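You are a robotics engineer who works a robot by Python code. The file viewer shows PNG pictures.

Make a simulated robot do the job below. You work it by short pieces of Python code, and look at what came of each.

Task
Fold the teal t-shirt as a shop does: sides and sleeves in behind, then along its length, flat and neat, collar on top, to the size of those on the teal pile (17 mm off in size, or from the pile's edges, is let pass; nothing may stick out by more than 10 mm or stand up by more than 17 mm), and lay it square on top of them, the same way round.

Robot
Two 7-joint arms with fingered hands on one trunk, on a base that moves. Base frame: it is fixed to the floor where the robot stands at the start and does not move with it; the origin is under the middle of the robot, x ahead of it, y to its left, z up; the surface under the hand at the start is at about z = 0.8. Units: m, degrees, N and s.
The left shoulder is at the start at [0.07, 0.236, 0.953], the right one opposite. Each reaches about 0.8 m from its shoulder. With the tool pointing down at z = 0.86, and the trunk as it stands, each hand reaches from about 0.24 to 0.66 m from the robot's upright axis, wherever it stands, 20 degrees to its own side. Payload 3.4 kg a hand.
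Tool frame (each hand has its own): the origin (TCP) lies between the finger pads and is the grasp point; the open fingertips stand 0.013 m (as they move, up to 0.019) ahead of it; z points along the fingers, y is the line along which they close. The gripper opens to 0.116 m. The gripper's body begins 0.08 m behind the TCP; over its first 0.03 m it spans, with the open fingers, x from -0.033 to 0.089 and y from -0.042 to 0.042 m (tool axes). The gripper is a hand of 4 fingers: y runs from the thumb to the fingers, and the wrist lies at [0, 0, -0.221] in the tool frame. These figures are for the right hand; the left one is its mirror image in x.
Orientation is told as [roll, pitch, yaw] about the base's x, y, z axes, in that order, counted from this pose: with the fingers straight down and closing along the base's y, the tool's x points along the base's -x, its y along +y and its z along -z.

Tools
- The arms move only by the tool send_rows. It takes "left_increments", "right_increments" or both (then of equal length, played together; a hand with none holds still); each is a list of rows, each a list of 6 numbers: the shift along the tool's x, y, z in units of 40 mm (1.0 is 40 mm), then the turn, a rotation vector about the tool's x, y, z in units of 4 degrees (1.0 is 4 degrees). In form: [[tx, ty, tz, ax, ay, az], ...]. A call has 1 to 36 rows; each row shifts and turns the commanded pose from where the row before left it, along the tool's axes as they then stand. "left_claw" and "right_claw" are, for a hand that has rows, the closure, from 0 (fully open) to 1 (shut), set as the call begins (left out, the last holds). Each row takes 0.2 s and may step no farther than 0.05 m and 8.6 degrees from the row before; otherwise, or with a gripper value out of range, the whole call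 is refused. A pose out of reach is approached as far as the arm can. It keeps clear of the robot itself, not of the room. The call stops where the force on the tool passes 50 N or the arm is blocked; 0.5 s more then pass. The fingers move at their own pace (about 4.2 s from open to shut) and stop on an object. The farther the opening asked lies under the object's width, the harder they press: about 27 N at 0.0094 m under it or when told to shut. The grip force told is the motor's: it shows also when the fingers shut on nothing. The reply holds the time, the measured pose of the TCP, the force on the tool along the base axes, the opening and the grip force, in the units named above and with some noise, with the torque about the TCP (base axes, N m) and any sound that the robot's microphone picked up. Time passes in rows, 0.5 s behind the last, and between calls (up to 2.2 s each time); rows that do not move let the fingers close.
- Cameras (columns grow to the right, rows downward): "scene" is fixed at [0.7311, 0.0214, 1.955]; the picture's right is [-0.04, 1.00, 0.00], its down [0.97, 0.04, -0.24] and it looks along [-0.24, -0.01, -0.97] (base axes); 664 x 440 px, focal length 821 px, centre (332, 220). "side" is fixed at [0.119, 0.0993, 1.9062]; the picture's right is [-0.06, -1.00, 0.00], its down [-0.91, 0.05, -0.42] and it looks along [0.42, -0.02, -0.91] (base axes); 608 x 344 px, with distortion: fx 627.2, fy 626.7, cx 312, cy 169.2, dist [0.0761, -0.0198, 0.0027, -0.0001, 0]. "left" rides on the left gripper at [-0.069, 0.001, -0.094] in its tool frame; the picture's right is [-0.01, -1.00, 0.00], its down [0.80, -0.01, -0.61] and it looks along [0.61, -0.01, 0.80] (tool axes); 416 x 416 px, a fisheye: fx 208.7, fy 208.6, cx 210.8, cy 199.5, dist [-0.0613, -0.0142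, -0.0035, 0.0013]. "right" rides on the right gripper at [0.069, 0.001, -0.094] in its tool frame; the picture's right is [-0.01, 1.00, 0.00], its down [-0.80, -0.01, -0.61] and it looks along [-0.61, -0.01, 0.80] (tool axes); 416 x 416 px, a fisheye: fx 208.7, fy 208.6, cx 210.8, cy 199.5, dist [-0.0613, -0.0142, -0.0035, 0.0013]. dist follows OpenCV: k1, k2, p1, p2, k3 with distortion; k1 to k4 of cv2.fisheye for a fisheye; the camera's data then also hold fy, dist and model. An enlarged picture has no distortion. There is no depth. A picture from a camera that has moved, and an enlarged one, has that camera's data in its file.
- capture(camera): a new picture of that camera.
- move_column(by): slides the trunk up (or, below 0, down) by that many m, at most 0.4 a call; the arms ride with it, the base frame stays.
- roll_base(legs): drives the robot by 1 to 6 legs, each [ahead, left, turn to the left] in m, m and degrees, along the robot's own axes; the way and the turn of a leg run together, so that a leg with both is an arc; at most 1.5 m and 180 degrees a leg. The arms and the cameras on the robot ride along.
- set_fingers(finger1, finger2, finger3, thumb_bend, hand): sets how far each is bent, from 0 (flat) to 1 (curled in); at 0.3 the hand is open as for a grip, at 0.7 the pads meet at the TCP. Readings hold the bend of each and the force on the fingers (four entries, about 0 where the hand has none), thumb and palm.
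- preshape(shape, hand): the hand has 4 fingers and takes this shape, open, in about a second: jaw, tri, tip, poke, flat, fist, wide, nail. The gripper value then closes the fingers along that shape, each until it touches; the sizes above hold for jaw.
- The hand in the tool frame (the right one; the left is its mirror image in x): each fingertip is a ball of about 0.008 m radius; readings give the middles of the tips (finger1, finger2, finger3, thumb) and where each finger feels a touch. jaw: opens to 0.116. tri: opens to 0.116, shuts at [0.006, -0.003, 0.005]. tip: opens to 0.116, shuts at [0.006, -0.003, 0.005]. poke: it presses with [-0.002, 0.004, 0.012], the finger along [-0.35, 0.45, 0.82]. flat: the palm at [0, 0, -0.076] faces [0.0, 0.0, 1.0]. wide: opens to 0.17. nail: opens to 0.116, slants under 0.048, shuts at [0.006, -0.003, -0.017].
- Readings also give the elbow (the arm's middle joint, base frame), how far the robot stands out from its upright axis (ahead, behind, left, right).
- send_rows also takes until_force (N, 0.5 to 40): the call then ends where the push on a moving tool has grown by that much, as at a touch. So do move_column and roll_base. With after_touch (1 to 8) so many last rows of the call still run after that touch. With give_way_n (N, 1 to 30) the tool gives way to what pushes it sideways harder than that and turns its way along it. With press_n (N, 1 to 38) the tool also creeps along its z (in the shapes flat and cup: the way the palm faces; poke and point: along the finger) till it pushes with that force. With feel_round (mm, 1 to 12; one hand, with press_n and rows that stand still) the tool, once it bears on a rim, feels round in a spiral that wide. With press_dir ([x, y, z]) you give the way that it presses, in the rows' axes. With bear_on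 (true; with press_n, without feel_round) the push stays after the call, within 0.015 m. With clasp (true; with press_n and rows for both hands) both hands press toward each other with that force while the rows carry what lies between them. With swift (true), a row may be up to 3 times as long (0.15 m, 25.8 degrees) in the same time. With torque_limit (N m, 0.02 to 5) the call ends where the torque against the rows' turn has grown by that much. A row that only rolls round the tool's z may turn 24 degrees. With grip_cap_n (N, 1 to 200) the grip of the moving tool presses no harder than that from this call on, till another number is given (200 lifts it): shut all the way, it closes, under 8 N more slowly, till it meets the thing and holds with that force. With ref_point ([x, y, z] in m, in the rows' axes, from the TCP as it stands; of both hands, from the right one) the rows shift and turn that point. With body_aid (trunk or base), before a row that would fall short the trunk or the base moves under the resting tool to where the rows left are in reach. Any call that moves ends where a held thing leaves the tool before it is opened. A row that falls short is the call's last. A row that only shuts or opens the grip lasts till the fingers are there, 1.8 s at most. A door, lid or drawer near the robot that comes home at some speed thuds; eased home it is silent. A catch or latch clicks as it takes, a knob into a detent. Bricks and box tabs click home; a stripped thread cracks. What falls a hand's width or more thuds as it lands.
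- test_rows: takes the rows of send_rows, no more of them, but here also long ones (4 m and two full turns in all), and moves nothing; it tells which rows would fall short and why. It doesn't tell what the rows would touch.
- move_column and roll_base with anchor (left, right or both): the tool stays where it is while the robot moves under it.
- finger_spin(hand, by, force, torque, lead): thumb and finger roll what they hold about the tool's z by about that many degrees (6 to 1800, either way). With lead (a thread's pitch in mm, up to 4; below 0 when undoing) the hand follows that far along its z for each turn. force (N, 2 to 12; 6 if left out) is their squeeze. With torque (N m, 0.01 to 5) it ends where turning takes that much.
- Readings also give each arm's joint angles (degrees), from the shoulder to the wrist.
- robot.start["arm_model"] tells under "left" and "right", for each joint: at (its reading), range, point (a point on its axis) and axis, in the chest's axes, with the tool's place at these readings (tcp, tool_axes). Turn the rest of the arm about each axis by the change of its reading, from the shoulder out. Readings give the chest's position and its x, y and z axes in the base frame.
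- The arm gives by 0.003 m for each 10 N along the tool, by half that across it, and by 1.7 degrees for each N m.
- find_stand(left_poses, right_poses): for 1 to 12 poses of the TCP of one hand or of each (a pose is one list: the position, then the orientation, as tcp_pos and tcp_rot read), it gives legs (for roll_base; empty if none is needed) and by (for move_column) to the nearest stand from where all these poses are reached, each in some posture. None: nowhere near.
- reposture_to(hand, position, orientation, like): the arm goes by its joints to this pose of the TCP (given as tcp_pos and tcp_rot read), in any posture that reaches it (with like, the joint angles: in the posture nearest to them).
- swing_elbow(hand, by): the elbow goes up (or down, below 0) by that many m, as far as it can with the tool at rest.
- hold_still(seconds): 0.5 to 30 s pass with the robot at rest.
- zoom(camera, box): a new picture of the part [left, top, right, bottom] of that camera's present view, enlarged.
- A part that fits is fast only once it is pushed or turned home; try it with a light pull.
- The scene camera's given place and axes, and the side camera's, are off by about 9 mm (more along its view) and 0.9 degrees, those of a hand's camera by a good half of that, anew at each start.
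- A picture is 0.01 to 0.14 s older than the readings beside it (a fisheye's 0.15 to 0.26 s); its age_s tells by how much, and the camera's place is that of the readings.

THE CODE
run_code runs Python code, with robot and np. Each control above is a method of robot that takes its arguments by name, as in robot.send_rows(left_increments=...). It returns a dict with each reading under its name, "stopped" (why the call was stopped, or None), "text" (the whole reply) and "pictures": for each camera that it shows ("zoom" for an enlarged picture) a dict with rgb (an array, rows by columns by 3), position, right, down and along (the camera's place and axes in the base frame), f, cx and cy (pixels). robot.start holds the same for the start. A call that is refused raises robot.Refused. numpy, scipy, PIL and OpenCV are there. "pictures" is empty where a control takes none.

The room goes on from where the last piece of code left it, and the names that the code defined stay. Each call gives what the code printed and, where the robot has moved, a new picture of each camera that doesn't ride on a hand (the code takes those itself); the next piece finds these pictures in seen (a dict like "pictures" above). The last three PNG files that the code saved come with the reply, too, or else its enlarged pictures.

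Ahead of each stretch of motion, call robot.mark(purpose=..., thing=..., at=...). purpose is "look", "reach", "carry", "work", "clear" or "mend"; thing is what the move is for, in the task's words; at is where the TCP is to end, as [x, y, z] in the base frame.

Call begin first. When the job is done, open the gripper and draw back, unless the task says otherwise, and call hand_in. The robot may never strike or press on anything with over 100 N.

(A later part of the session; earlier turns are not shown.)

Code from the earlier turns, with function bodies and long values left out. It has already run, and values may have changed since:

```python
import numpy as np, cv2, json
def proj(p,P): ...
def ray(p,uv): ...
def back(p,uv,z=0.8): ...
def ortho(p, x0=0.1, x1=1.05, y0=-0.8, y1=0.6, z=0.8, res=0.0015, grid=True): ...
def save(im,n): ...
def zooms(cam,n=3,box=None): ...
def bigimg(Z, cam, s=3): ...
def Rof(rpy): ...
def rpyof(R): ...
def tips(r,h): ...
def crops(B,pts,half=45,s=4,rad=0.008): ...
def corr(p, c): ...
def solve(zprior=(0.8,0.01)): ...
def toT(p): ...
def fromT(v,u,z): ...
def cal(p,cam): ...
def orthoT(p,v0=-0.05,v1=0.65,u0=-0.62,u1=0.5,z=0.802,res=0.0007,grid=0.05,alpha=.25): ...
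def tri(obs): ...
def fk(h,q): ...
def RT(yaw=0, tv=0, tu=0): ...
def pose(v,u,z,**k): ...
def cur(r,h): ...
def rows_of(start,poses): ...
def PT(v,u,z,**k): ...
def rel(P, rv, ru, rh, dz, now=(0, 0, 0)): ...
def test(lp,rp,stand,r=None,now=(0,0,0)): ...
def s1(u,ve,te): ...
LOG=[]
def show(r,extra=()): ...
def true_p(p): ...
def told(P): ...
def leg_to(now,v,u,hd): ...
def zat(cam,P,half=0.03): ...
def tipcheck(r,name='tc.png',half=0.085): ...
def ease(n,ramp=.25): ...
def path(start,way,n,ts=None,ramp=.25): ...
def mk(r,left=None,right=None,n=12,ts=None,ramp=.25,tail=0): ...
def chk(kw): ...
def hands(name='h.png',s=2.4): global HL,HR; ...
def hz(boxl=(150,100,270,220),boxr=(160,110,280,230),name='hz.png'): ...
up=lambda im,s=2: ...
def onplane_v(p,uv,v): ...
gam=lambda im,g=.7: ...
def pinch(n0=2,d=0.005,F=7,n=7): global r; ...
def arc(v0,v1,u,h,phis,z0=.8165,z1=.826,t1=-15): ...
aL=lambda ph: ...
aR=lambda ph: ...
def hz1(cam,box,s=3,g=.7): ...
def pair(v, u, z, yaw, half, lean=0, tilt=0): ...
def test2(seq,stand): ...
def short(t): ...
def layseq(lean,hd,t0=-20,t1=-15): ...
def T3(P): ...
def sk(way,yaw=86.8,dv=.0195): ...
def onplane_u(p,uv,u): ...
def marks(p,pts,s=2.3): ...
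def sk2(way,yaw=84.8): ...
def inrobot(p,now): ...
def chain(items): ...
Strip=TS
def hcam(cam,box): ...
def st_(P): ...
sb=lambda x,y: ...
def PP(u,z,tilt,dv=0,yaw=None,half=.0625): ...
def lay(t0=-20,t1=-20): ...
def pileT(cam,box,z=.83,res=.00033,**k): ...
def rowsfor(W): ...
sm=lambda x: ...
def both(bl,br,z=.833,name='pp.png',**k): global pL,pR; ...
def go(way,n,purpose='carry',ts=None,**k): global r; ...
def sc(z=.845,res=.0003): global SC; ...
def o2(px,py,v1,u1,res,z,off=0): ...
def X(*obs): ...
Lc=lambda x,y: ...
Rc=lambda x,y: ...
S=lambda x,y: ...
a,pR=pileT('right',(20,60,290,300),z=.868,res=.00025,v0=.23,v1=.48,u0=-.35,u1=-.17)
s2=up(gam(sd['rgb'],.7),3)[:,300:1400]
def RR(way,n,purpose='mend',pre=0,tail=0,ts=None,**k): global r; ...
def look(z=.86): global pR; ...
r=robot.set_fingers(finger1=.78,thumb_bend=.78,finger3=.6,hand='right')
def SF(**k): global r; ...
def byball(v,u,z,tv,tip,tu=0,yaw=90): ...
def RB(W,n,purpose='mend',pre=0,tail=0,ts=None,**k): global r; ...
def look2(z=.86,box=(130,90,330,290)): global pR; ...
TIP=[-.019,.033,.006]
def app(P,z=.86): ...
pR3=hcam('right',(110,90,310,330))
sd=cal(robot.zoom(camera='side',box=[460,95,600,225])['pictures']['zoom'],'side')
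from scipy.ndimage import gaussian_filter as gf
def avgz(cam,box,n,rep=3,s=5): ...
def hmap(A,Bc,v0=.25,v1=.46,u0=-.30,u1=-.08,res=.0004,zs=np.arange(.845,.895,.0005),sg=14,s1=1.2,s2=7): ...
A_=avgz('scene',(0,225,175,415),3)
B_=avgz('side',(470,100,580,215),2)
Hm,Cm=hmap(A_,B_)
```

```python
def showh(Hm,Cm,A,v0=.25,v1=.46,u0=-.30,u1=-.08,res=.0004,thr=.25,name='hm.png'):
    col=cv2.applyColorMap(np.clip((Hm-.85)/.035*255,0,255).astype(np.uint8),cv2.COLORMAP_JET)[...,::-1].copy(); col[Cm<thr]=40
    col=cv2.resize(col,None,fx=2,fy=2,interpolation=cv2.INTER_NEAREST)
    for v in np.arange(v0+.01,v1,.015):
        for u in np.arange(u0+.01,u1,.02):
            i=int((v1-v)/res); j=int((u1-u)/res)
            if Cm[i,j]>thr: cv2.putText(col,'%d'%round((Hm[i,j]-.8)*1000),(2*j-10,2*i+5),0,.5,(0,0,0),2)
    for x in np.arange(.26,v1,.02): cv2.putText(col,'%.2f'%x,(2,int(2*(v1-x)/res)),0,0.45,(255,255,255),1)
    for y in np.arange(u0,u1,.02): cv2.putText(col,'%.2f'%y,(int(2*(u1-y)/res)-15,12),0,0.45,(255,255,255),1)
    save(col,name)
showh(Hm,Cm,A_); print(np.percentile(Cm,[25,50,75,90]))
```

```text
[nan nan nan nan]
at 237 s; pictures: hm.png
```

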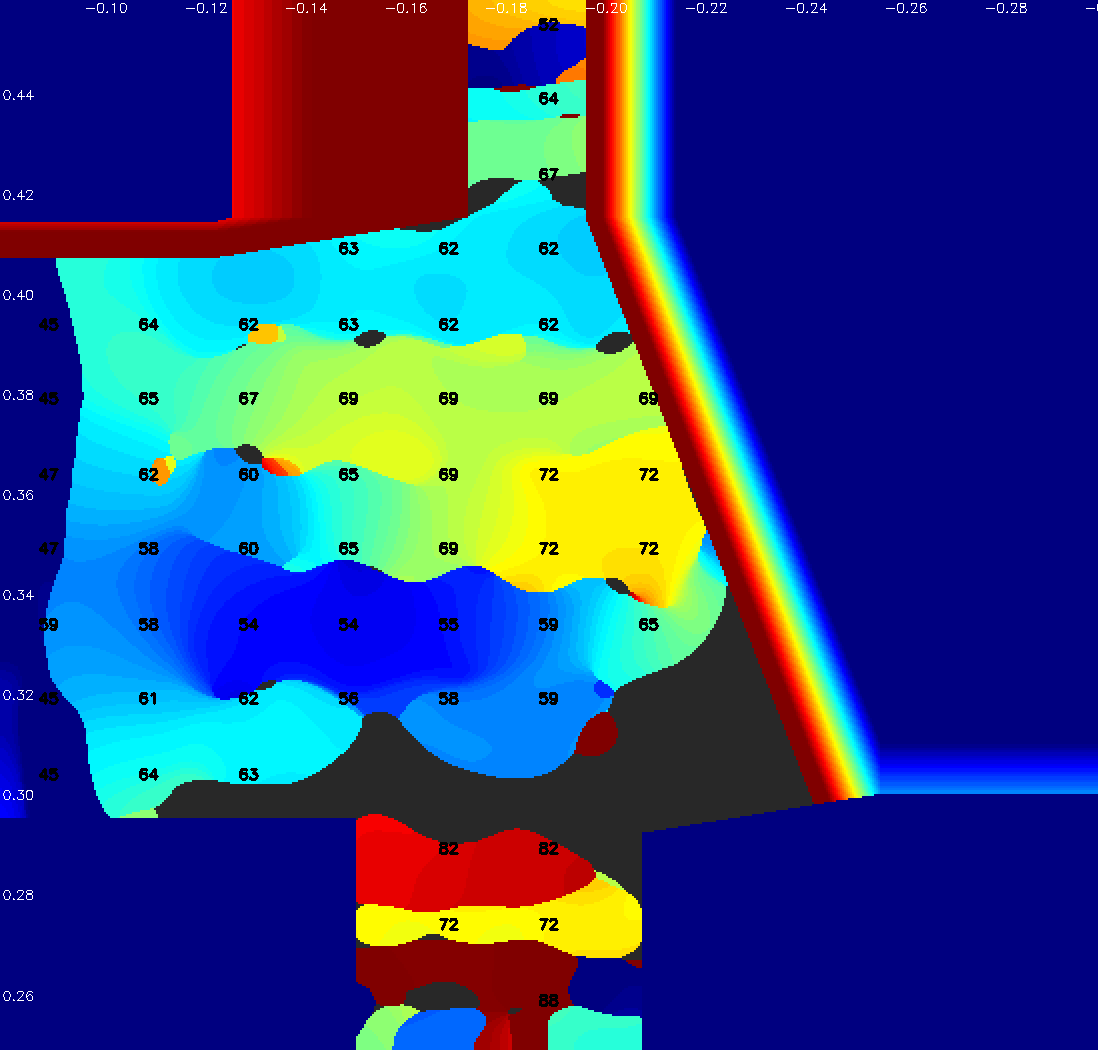

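```python
def hmap(A,Bc,v0=.25,v1=.46,u0=-.30,u1=-.08,res=.0004,zs=np.arange(.845,.895,.0005),sg=(6,12),s1=1.3,s2=6,du=0):
    C=[]
    def ft(p,z,du=0):
        g=orthoT(p,v0=v0,v1=v1,u0=u0+du,u1=u1+du,z=z,res=res,grid=0).astype(np.float32)[:524,:548]; g=np.log(np.clip(g[...,1]+g[...,2],0,None)+5)
        g=gf(g,s1); g=g-gf(g,(0,s2)); g=g-gf(g,(s2,0)); return g/np.sqrt(gf(g*g,5)+1e-7)
    for z in zs:
        a=ft(A,z); b=ft(Bc,z,du); C.append(gf(a*b,sg))
    C=np.array(C); C=gf(C,(1.5,0,0)); return zs[C.argmax(0)],C.max(0),C
best=None
for du in (-.0012,-.0006,0,.0006,.0012):
    H_,C_,_=hmap(A_,B_,du=du); sc_=np.median(C_[100:450,60:280]); print(du,sc_)
    if best is None or sc_>best[0]: best=(sc_,du,H_,C_)
showh(best[2],best[3],A_,thr=.25)
```

```text
-0.0012 0.18141183
-0.0006 0.19186501
0 0.36034942
0.0006 0.47854826
0.0012 0.32382423
at 237 s; pictures: hm.png
```

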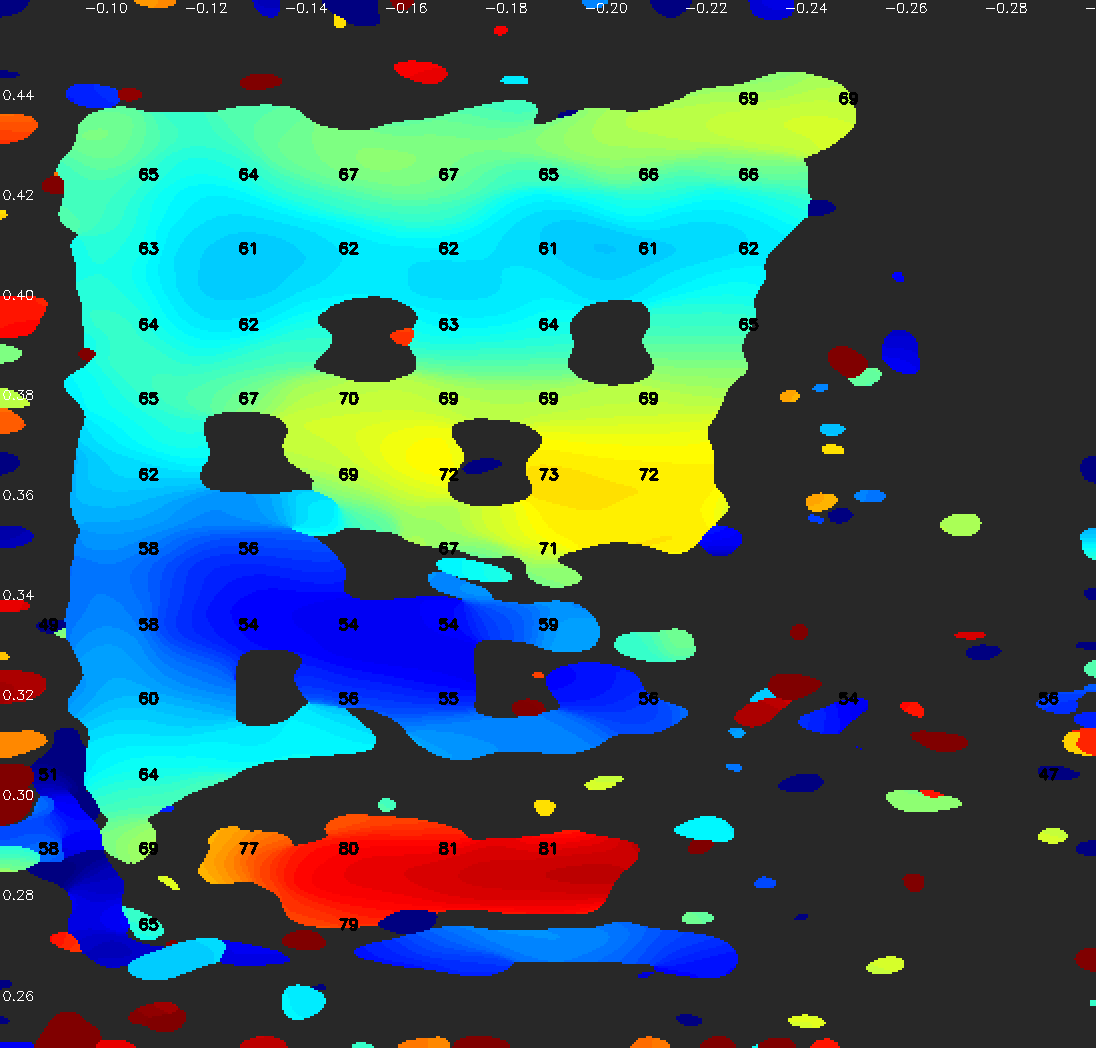

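```python
import os,glob
print(os.getcwd()); fs=sorted(glob.glob('*.png'),key=os.path.getmtime); print(len(fs)); print([f for f in fs if 'zoom' not in f])
print([(i,x['t'],list(x['pictures'].keys())) for i,x in enumerate(LOG)])
```

```text
/workdir/runs/start0
29
['o_scene.png', 'o_side.png', 'hands.png', 'bs.png', 'bd.png', 't1.png', 't2.png', 't3.png', 'rc.png', 'pz.png', 'h1.png', 'side.png', 'c.png', 'b.png', 'a.png', 'pile.png', 'pile2.png', 'piled.png', 'col.png', 'ht2.png', 'ht.png', 'top.png', 'tc.png', 'pp.png', 'h.png', 'z.png', 'hz.png', 'sd.png', 'hm.png']
[(0, 4.6, []), (1, 7.0, []), (2, 11.5, []), (3, 13.6, []), (4, 17.8, []), (5, 22.6, []), (6, 30.2, []), (7, 33.6, []), (8, 37.3, []), (9, 39.1, []), (10, 42.2, []), (11, 48.5, []), (12, 55.3, []), (13, 65.5, []), (14, 67.7, []), (15, 70.6, []), (16, 71.7, []), (17, 74.3, []), (18, 76.4, []), (19, 79.7, []), (20, 85.0, []), (21, 91.0, []), (22, 94.9, []), (23, 96.6, []), (24, 98.8, []), (25, 100.6, []), (26, 102.9, []), (27, 107.2, []), (28, 109.1, []), (29, 111.2, []), (30, 114.6, []), (31, 122.5, []), (32, 129.2, []), (33, 129.2, []), (34, 131.1, []), (35, 133.2, []), (36, 137.6, []), (37, 139.7, []), (38, 143.4, []), (39, 144.5, []), (40, 146.1, []), (41, 149.5, []), (42, 151.4, []), (43, 156.0, []), (44, 159.4, []), (45, 168.7, []), (46, 173.2, []), (47, 175.3, []), (48, 178.6, []), (49, 181.7, []), (50, 184.6, []), (51, 188.3, []), (52, 190.0, []), (53, 193.6, []), (54, 195.4, []), (55, 198.6, []), (56, 200.9, []), (57, 205.0, []), (58, 206.2, []), (59, 207.1, []), (60, 208.4, []), (61, 214.7, []), (62, 216.4, []), (63, 218.2, []), (64, 222.2, []), (65, 225.1, []), (66, 227.5, []), (67, 230.3, []), (68, 232.1, []), (69, 233.2, []), (70, 234.8, []), (71, 236.8, [])]
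at 237 s; pictures: none, as the robot has not moved
```

```python
from PIL import Image
nm=['t1.png','t2.png','t3.png','rc.png','pz.png','h1.png','side.png','c.png','b.png','a.png','col.png','ht2.png','ht.png','top.png','tc.png','pp.png']
o=np.zeros((4*450,4*500,3),np.uint8)
for i,f in enumerate(nm):
    im=np.array(Image.open(f).convert('RGB')); s_=min(450/im.shape[0],500/im.shape[1]); im=cv2.resize(im,None,fx=s_,fy=s_,interpolation=cv2.INTER_AREA)[:450,:500].copy()
    cv2.putText(im,f,(5,30),0,.8,(255,0,0),2); o[(i//4)*450:(i//4)*450+im.shape[0],(i%4)*500:(i%4)*500+im.shape[1]]=im
save(o,'mont.png')
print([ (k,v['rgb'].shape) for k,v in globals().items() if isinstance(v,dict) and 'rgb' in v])
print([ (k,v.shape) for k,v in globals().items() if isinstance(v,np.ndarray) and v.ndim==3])
```

```text
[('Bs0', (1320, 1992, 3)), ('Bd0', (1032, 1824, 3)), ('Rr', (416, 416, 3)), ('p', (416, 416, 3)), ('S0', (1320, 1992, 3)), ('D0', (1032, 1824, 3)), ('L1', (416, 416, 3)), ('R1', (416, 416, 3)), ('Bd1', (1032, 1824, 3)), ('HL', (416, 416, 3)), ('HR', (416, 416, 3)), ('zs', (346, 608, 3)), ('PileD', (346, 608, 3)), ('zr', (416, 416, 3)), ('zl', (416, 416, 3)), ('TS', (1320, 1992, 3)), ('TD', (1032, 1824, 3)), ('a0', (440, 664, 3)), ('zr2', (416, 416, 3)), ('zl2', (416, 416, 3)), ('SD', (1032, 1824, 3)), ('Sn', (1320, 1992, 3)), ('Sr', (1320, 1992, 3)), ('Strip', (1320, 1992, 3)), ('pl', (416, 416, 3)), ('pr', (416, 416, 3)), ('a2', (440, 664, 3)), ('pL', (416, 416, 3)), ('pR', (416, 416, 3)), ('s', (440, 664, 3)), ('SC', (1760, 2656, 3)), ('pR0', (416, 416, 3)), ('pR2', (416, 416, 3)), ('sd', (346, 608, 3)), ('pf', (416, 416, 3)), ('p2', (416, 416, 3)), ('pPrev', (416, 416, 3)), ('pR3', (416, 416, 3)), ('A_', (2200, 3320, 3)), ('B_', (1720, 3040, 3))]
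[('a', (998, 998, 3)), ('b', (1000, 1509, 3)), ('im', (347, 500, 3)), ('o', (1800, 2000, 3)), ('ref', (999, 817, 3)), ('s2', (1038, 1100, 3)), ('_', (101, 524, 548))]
at 237 s; pictures: mont.png
```

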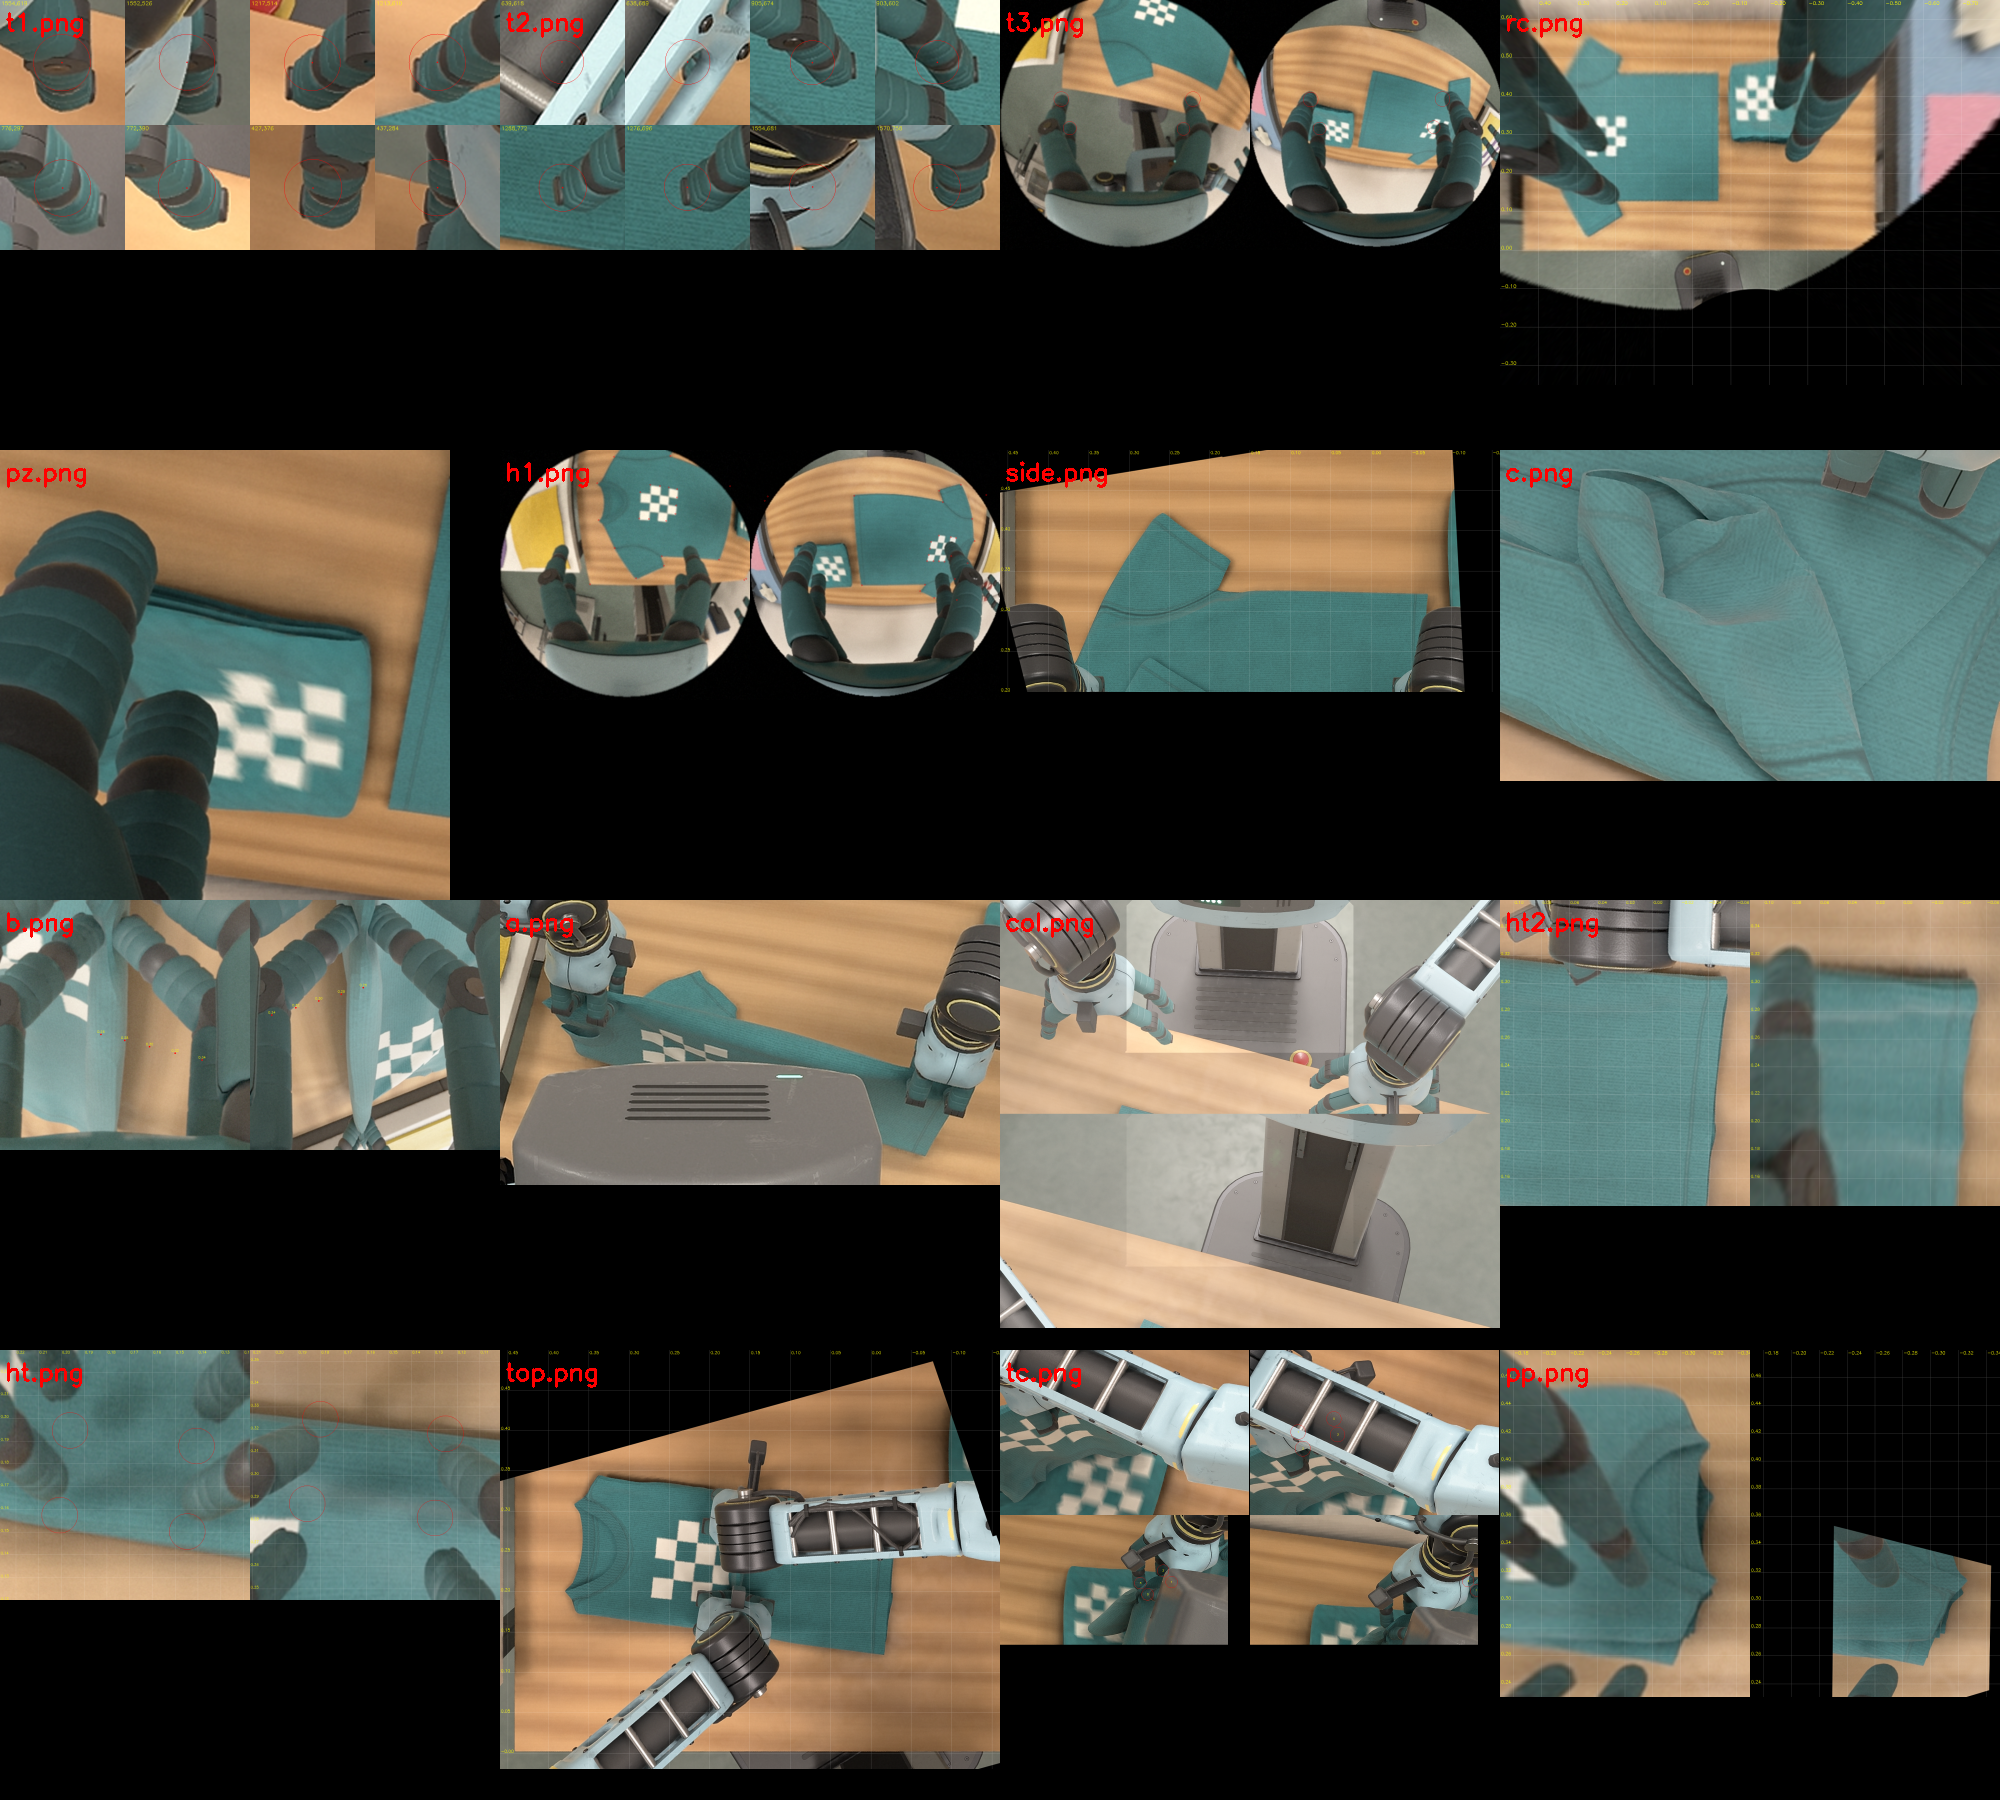

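```python
save(s2,'a1.png')
save(gam(orthoT(Strip,v0=.08,v1=.4,u0=-.1,u1=.42,z=.81,res=.0003,grid=.02),.75),'a2.png')
save(np.array(Image.open('pp.png').convert('RGB')),'a3.png')
```

```text
at 237 s; pictures: a1.png, a2.png, a3.png
```

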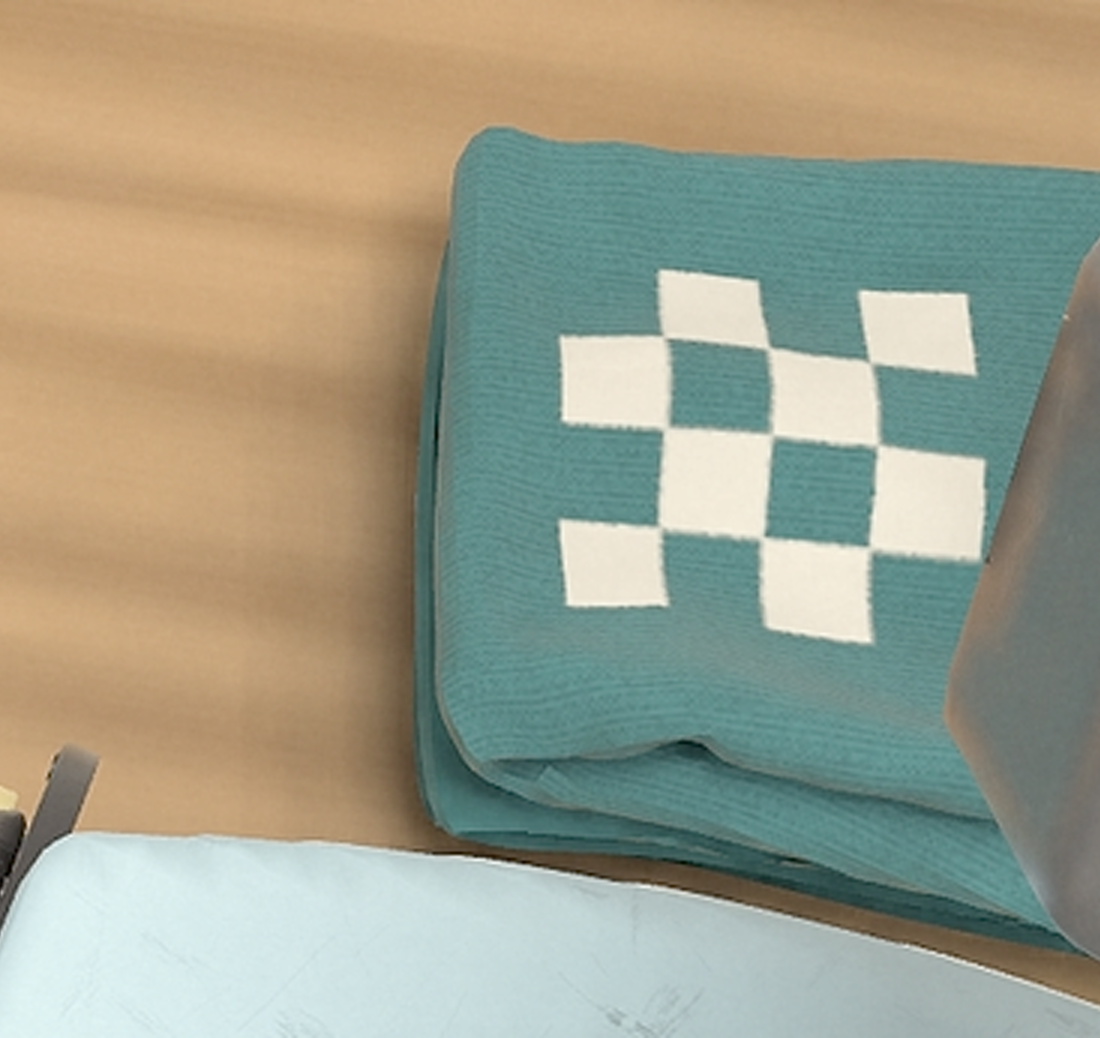

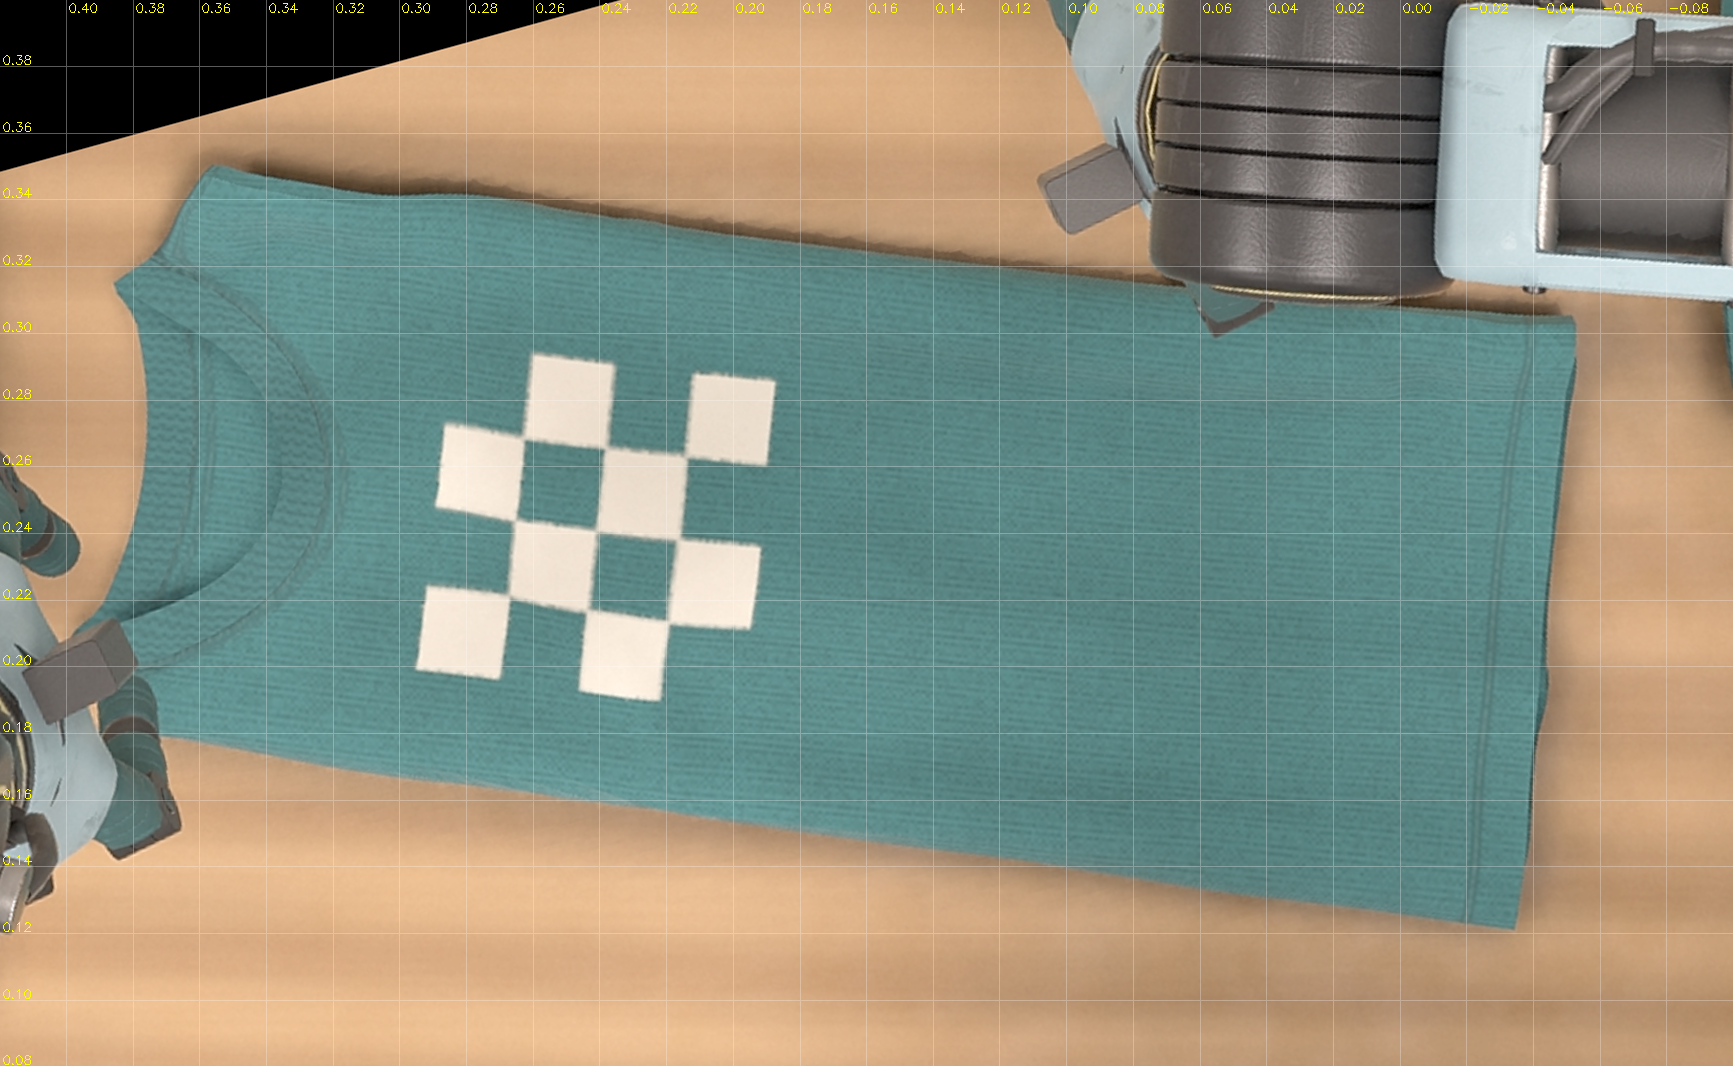

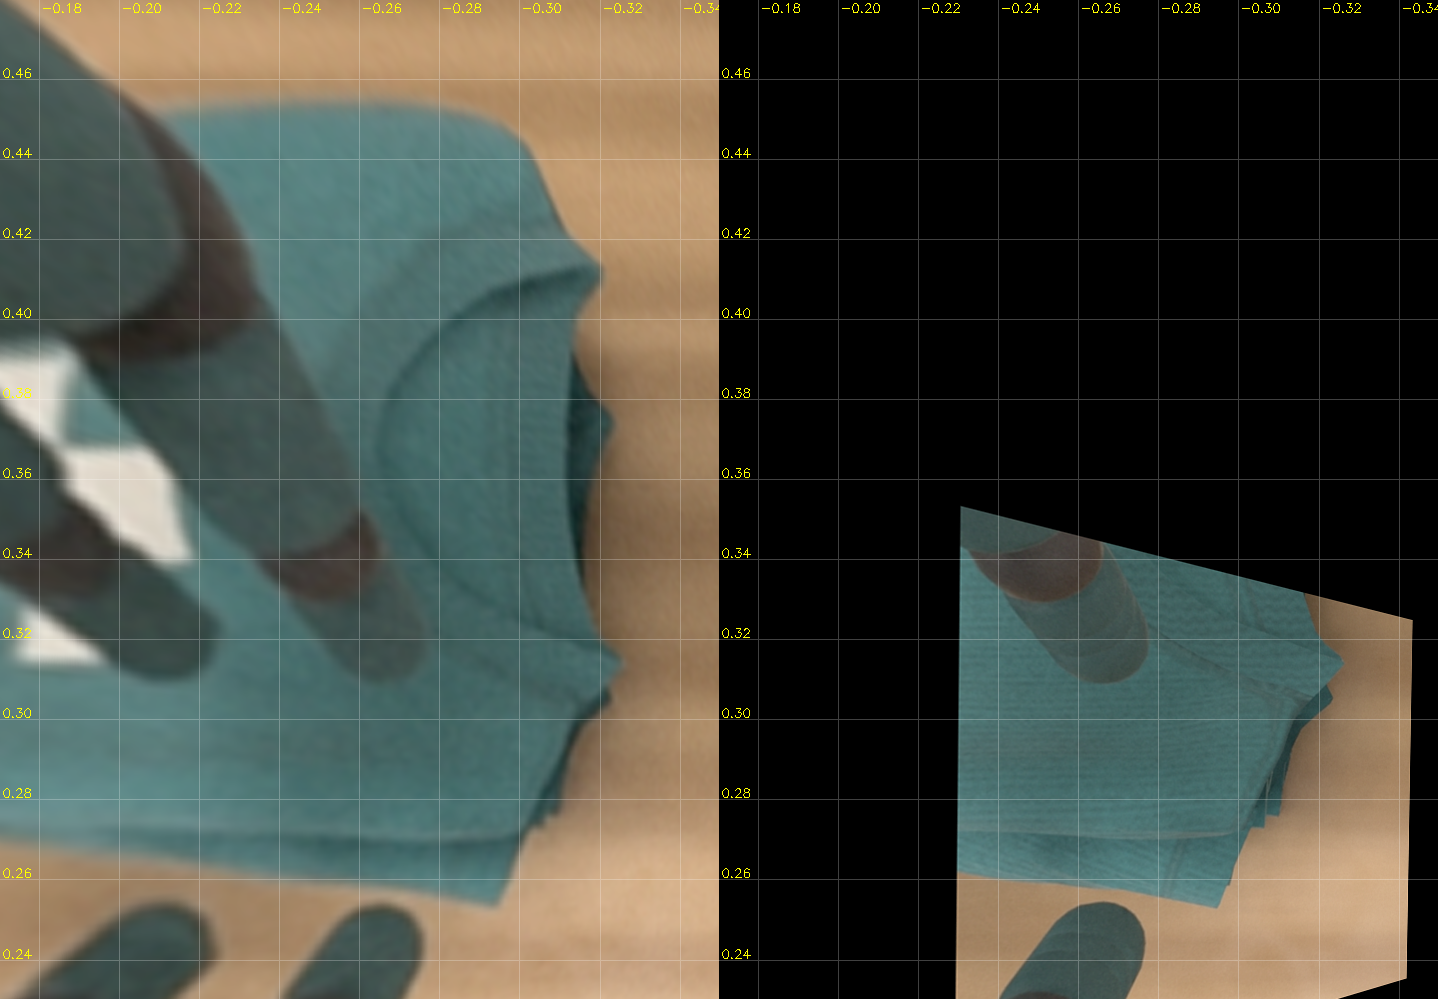

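```python
tv=-42; uu=-0.166
RB([byball(0.247,-0.265,0.888,-45,TIP),byball(0.285,-0.195,0.906,tv,TIP),byball(0.308,uu,0.897,tv,TIP),byball(0.306,uu,0.884,tv,TIP),byball(0.294,uu,0.866,tv,TIP)],16,ts=None)
def look3(z=.865,box=(110,90,330,310)):
    global pR
    pR=hcam('right',box); a=up(gam(pR['rgb'],.7),2.4)
    s=cal(robot.zoom(camera='scene',box=[0,215,180,335])['pictures']['zoom'],'scene')
    b=gam(orthoT(s,v0=.22,v1=.36,u0=-.32,u1=-.08,z=z,res=.00024,grid=.02),.75)
    d=cal(robot.zoom(camera='side',box=[470,160,580,222])['pictures']['zoom'],'side'); d=up(gam(d['rgb'],.7),1.2)
    o=np.zeros((1000,2000,3),np.uint8); o[:a.shape[0],:a.shape[1]]=a[:1000,:1000]; o[:b.shape[0],1000:1000+b.shape[1]]=b[:1000,:1000]; d=d[:415]; o[585:585+d.shape[0],1000:1000+d.shape[1]]=d; save(o,'hz.png')
look3()
```

```text
right_increments 16 max step 0.01864940121321142 deg 0.8073112349880307
every row is in reach
240.6 None [ 0.3144 -0.1847  0.8928] [3.7, -0.8, 2.0] 0.0488 [array([ 0.2929, -0.2036,  0.8681]), array([ 0.294 , -0.166 ,  0.8674]), array([ 0.3417, -0.1654,  0.9114]), array([ 0.3419, -0.2034,  0.9109])]
at 241 s; pictures: scene, side, hz.png
```

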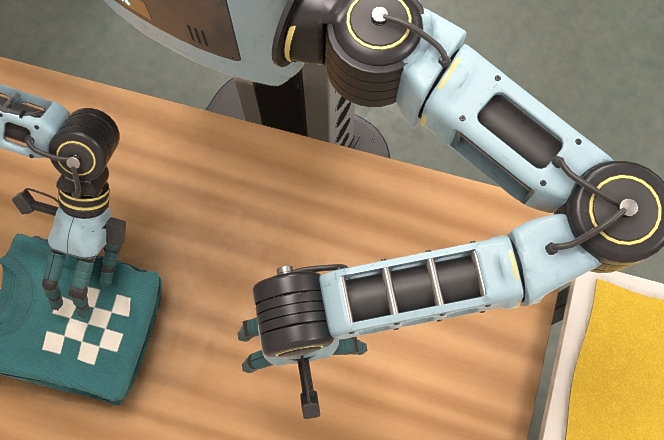

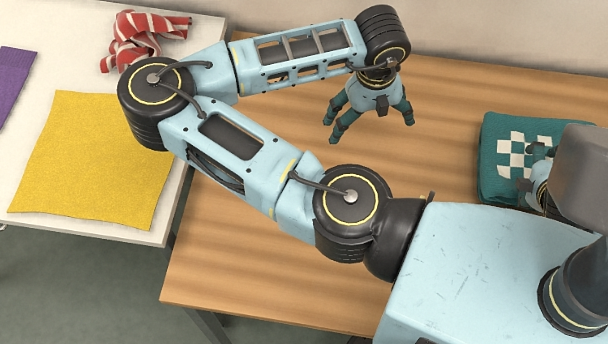

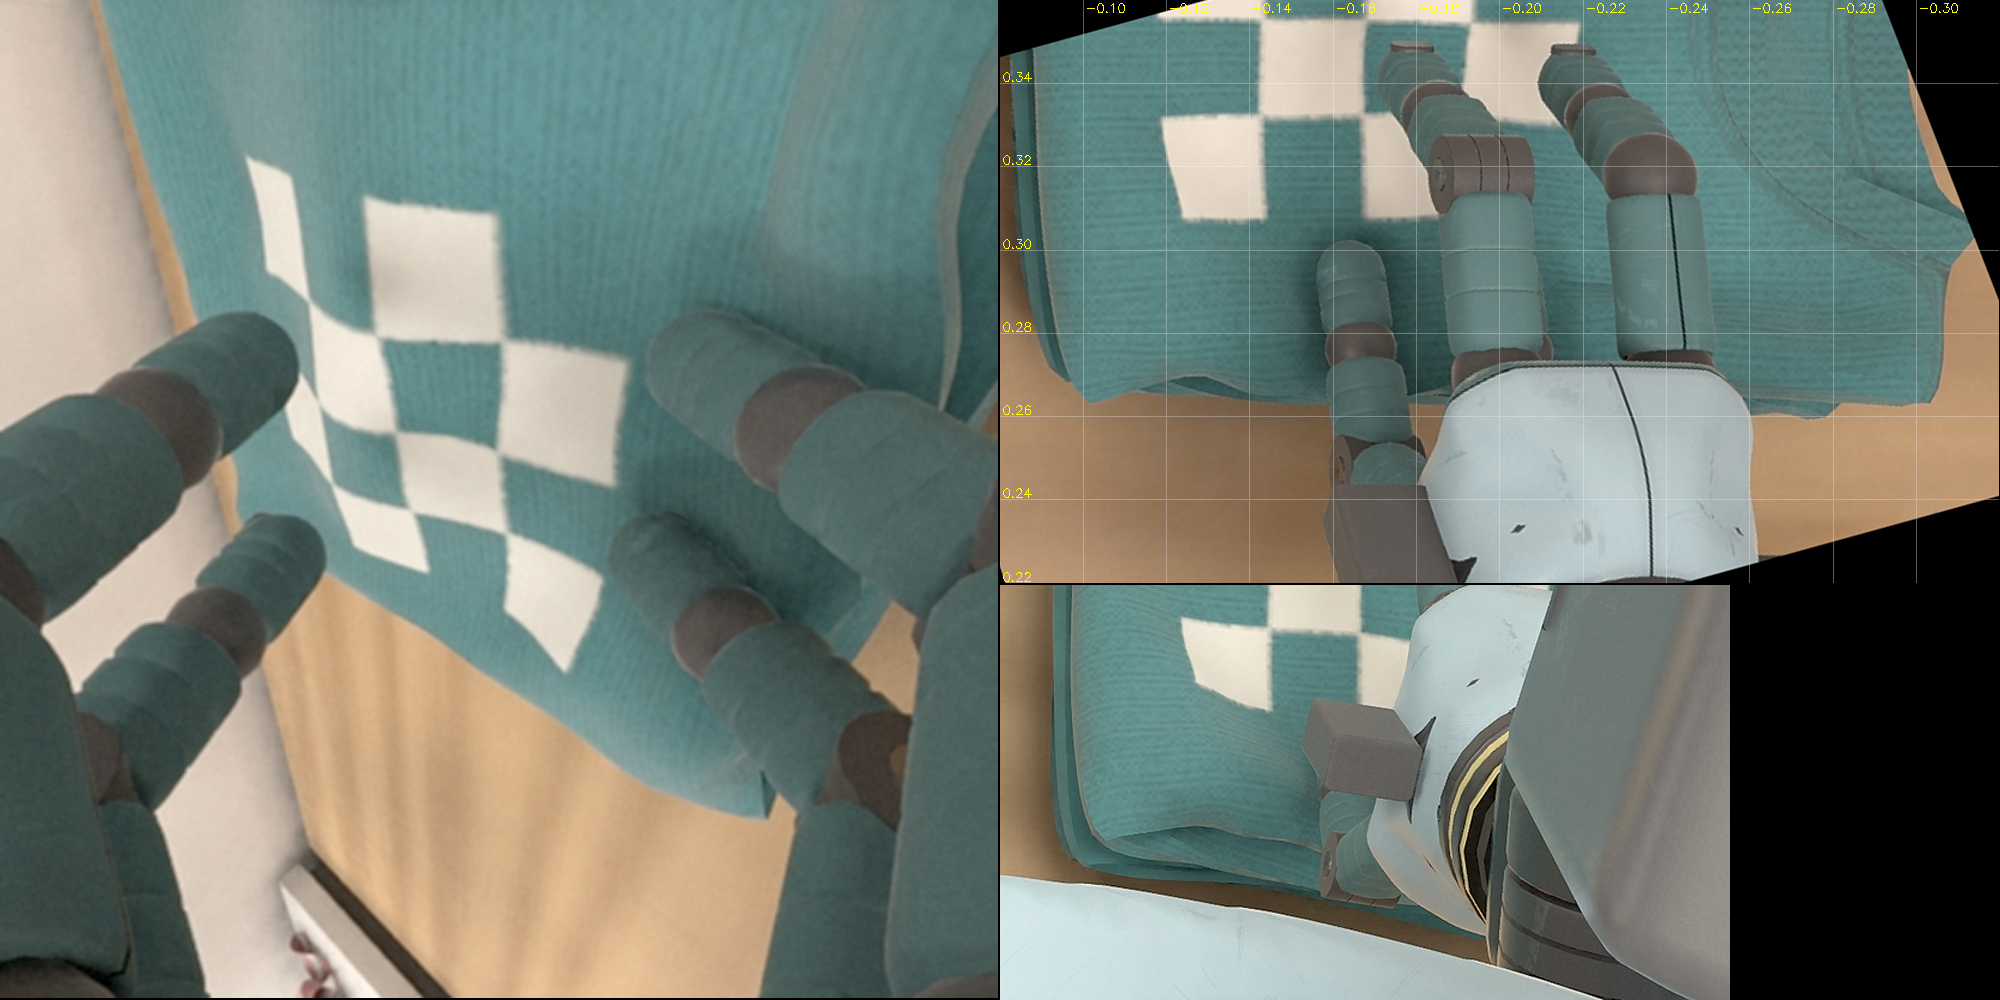

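```python
RB([byball(0.292,uu,0.854,tv,TIP)],6,until_force=6)
print(r['right_finger forces'],r['right_fingertips'])
look3()
```

```text
right_increments 6 max step 0.002571779405722256 deg 0.05493150911219377
every row is in reach
242.8 stopped in row 6 (right hand): the force on the tool changed by as much as was asked; the commanded pose now lies on the row's line, as far along as the tool got [ 0.3117 -0.185   0.8849] [4.3, 0.0, 5.8] 0.0485 [array([ 0.2911, -0.2041,  0.8603]), array([ 0.2912, -0.1663,  0.8595]), array([ 0.339 , -0.1657,  0.9035]), array([ 0.3392, -0.2037,  0.9029])]
[0.1, 0.0, 0.1, 0.1, 0.0, 0.0] [[0.0191, 0.0318, 0.0046], [-0.0187, 0.0322, 0.0051], [-0.0193, -0.0327, 0.0043], [0.0187, -0.0325, 0.005]]
at 243 s; pictures: scene, side, hz.png
```

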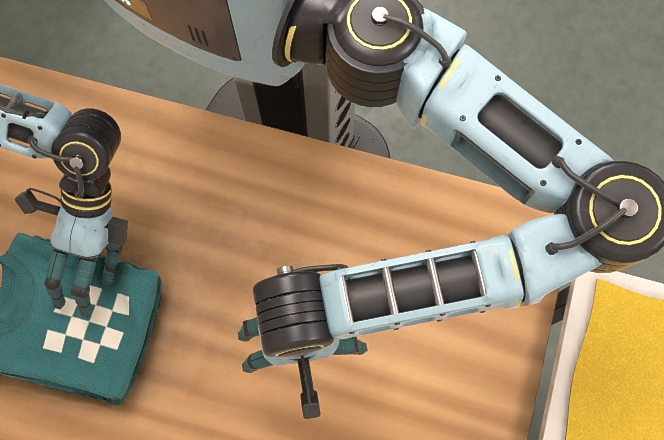

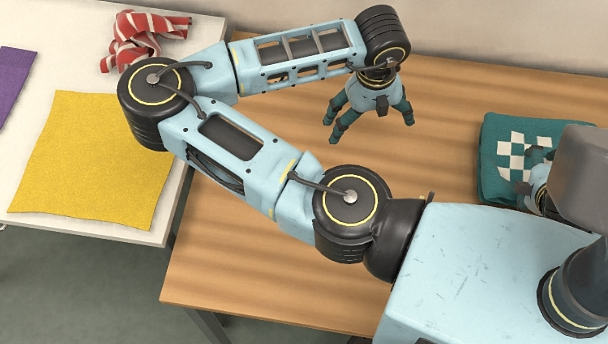

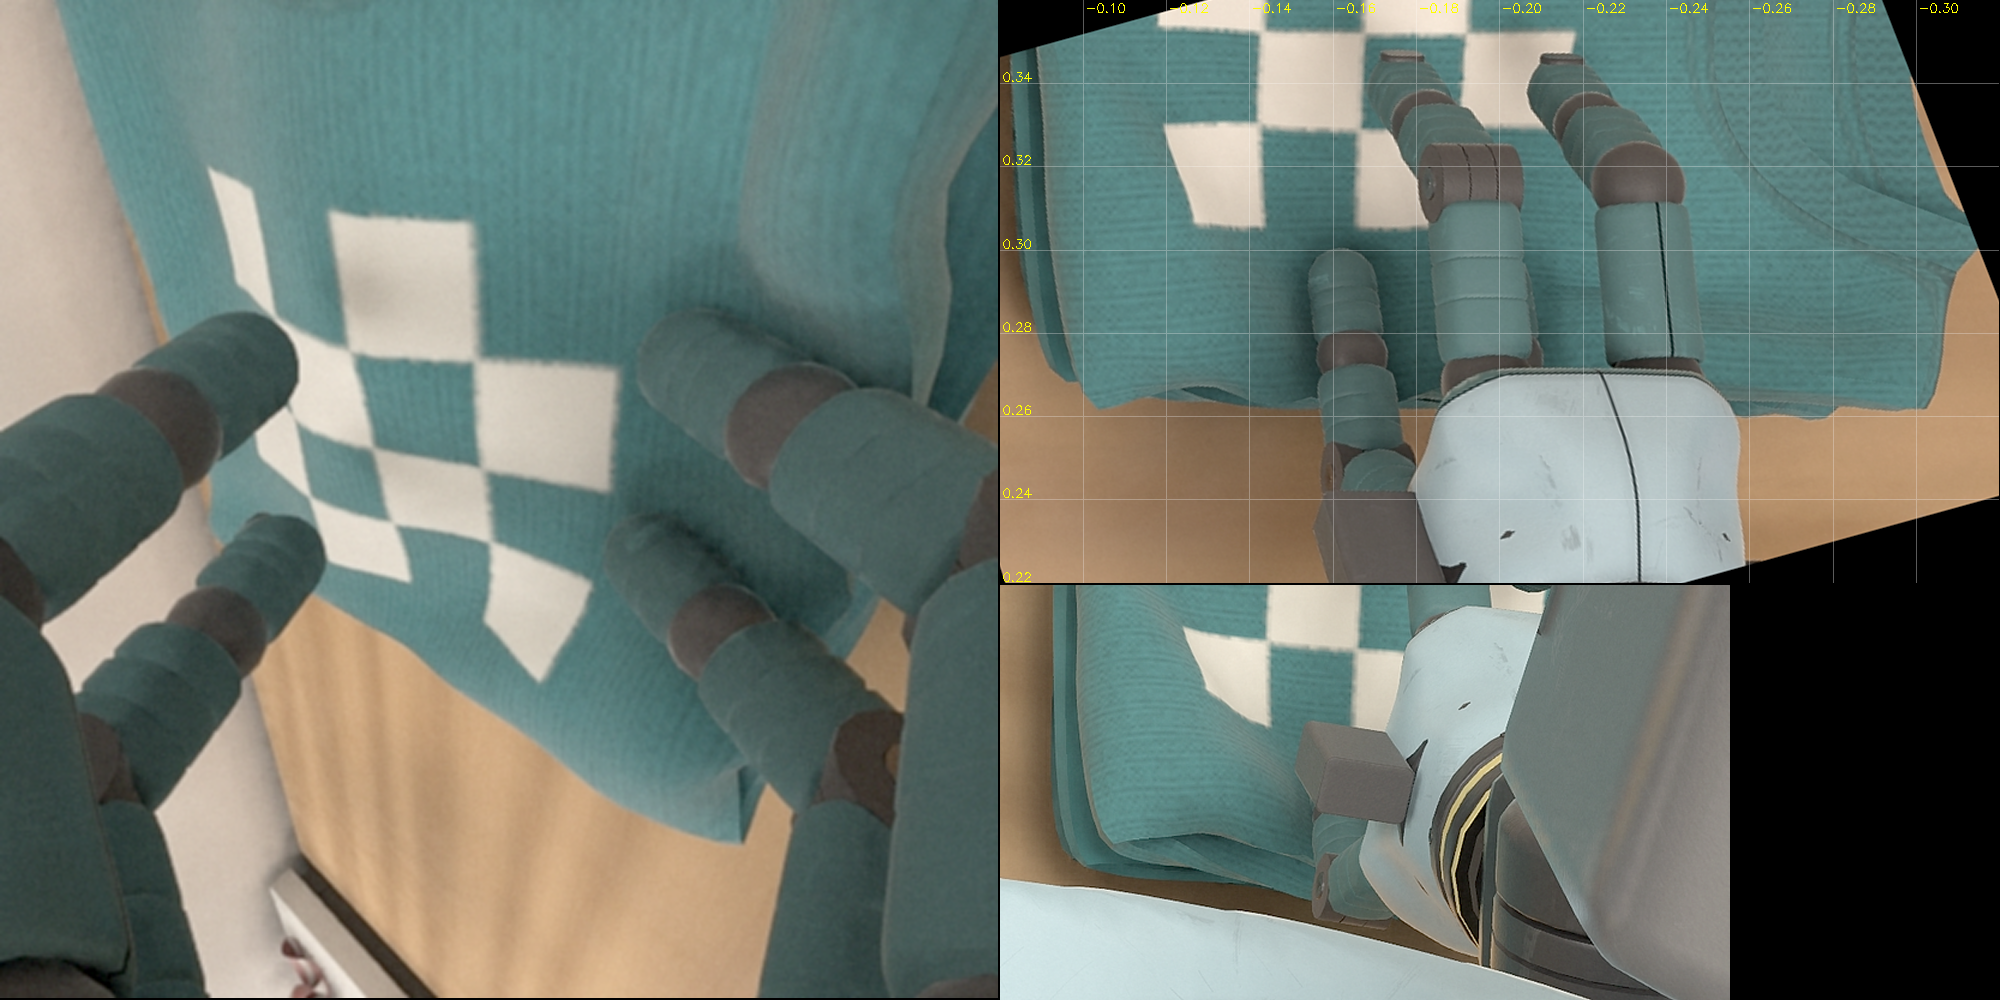

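```python
RB([byball(0.289,uu,0.872,tv,TIP),byball(0.284,uu-.004,0.893,tv,TIP),byball(0.268,-0.23,0.905,-44,TIP),byball(0.25,-0.285,0.9,-45,TIP)],13)
def hm_now(name='hm.png'):
    global A_,B_,H_,C_
    A_=avgz('scene',(0,225,175,415),3,rep=2); B_=avgz('side',(470,100,580,215),2,rep=2)
    H_,C_,_=hmap(A_,B_,du=.0005,sg=(4,12)); showh(H_,C_,A_,thr=.27,name=name)
hm_now(); look3()
```

```text
right_increments 13 max step 0.018435033778630785 deg 0.6333513479120506
every row is in reach
246.0 None [ 0.2701 -0.3048  0.9255] [3.6, -1.0, 1.0] 0.0496 [array([ 0.2499, -0.3236,  0.898 ]), array([ 0.2497, -0.2863,  0.8981]), array([ 0.2962, -0.2856,  0.9457]), array([ 0.2967, -0.3236,  0.9448])]
at 246 s; pictures: scene, side, hm.png, hz.png
```

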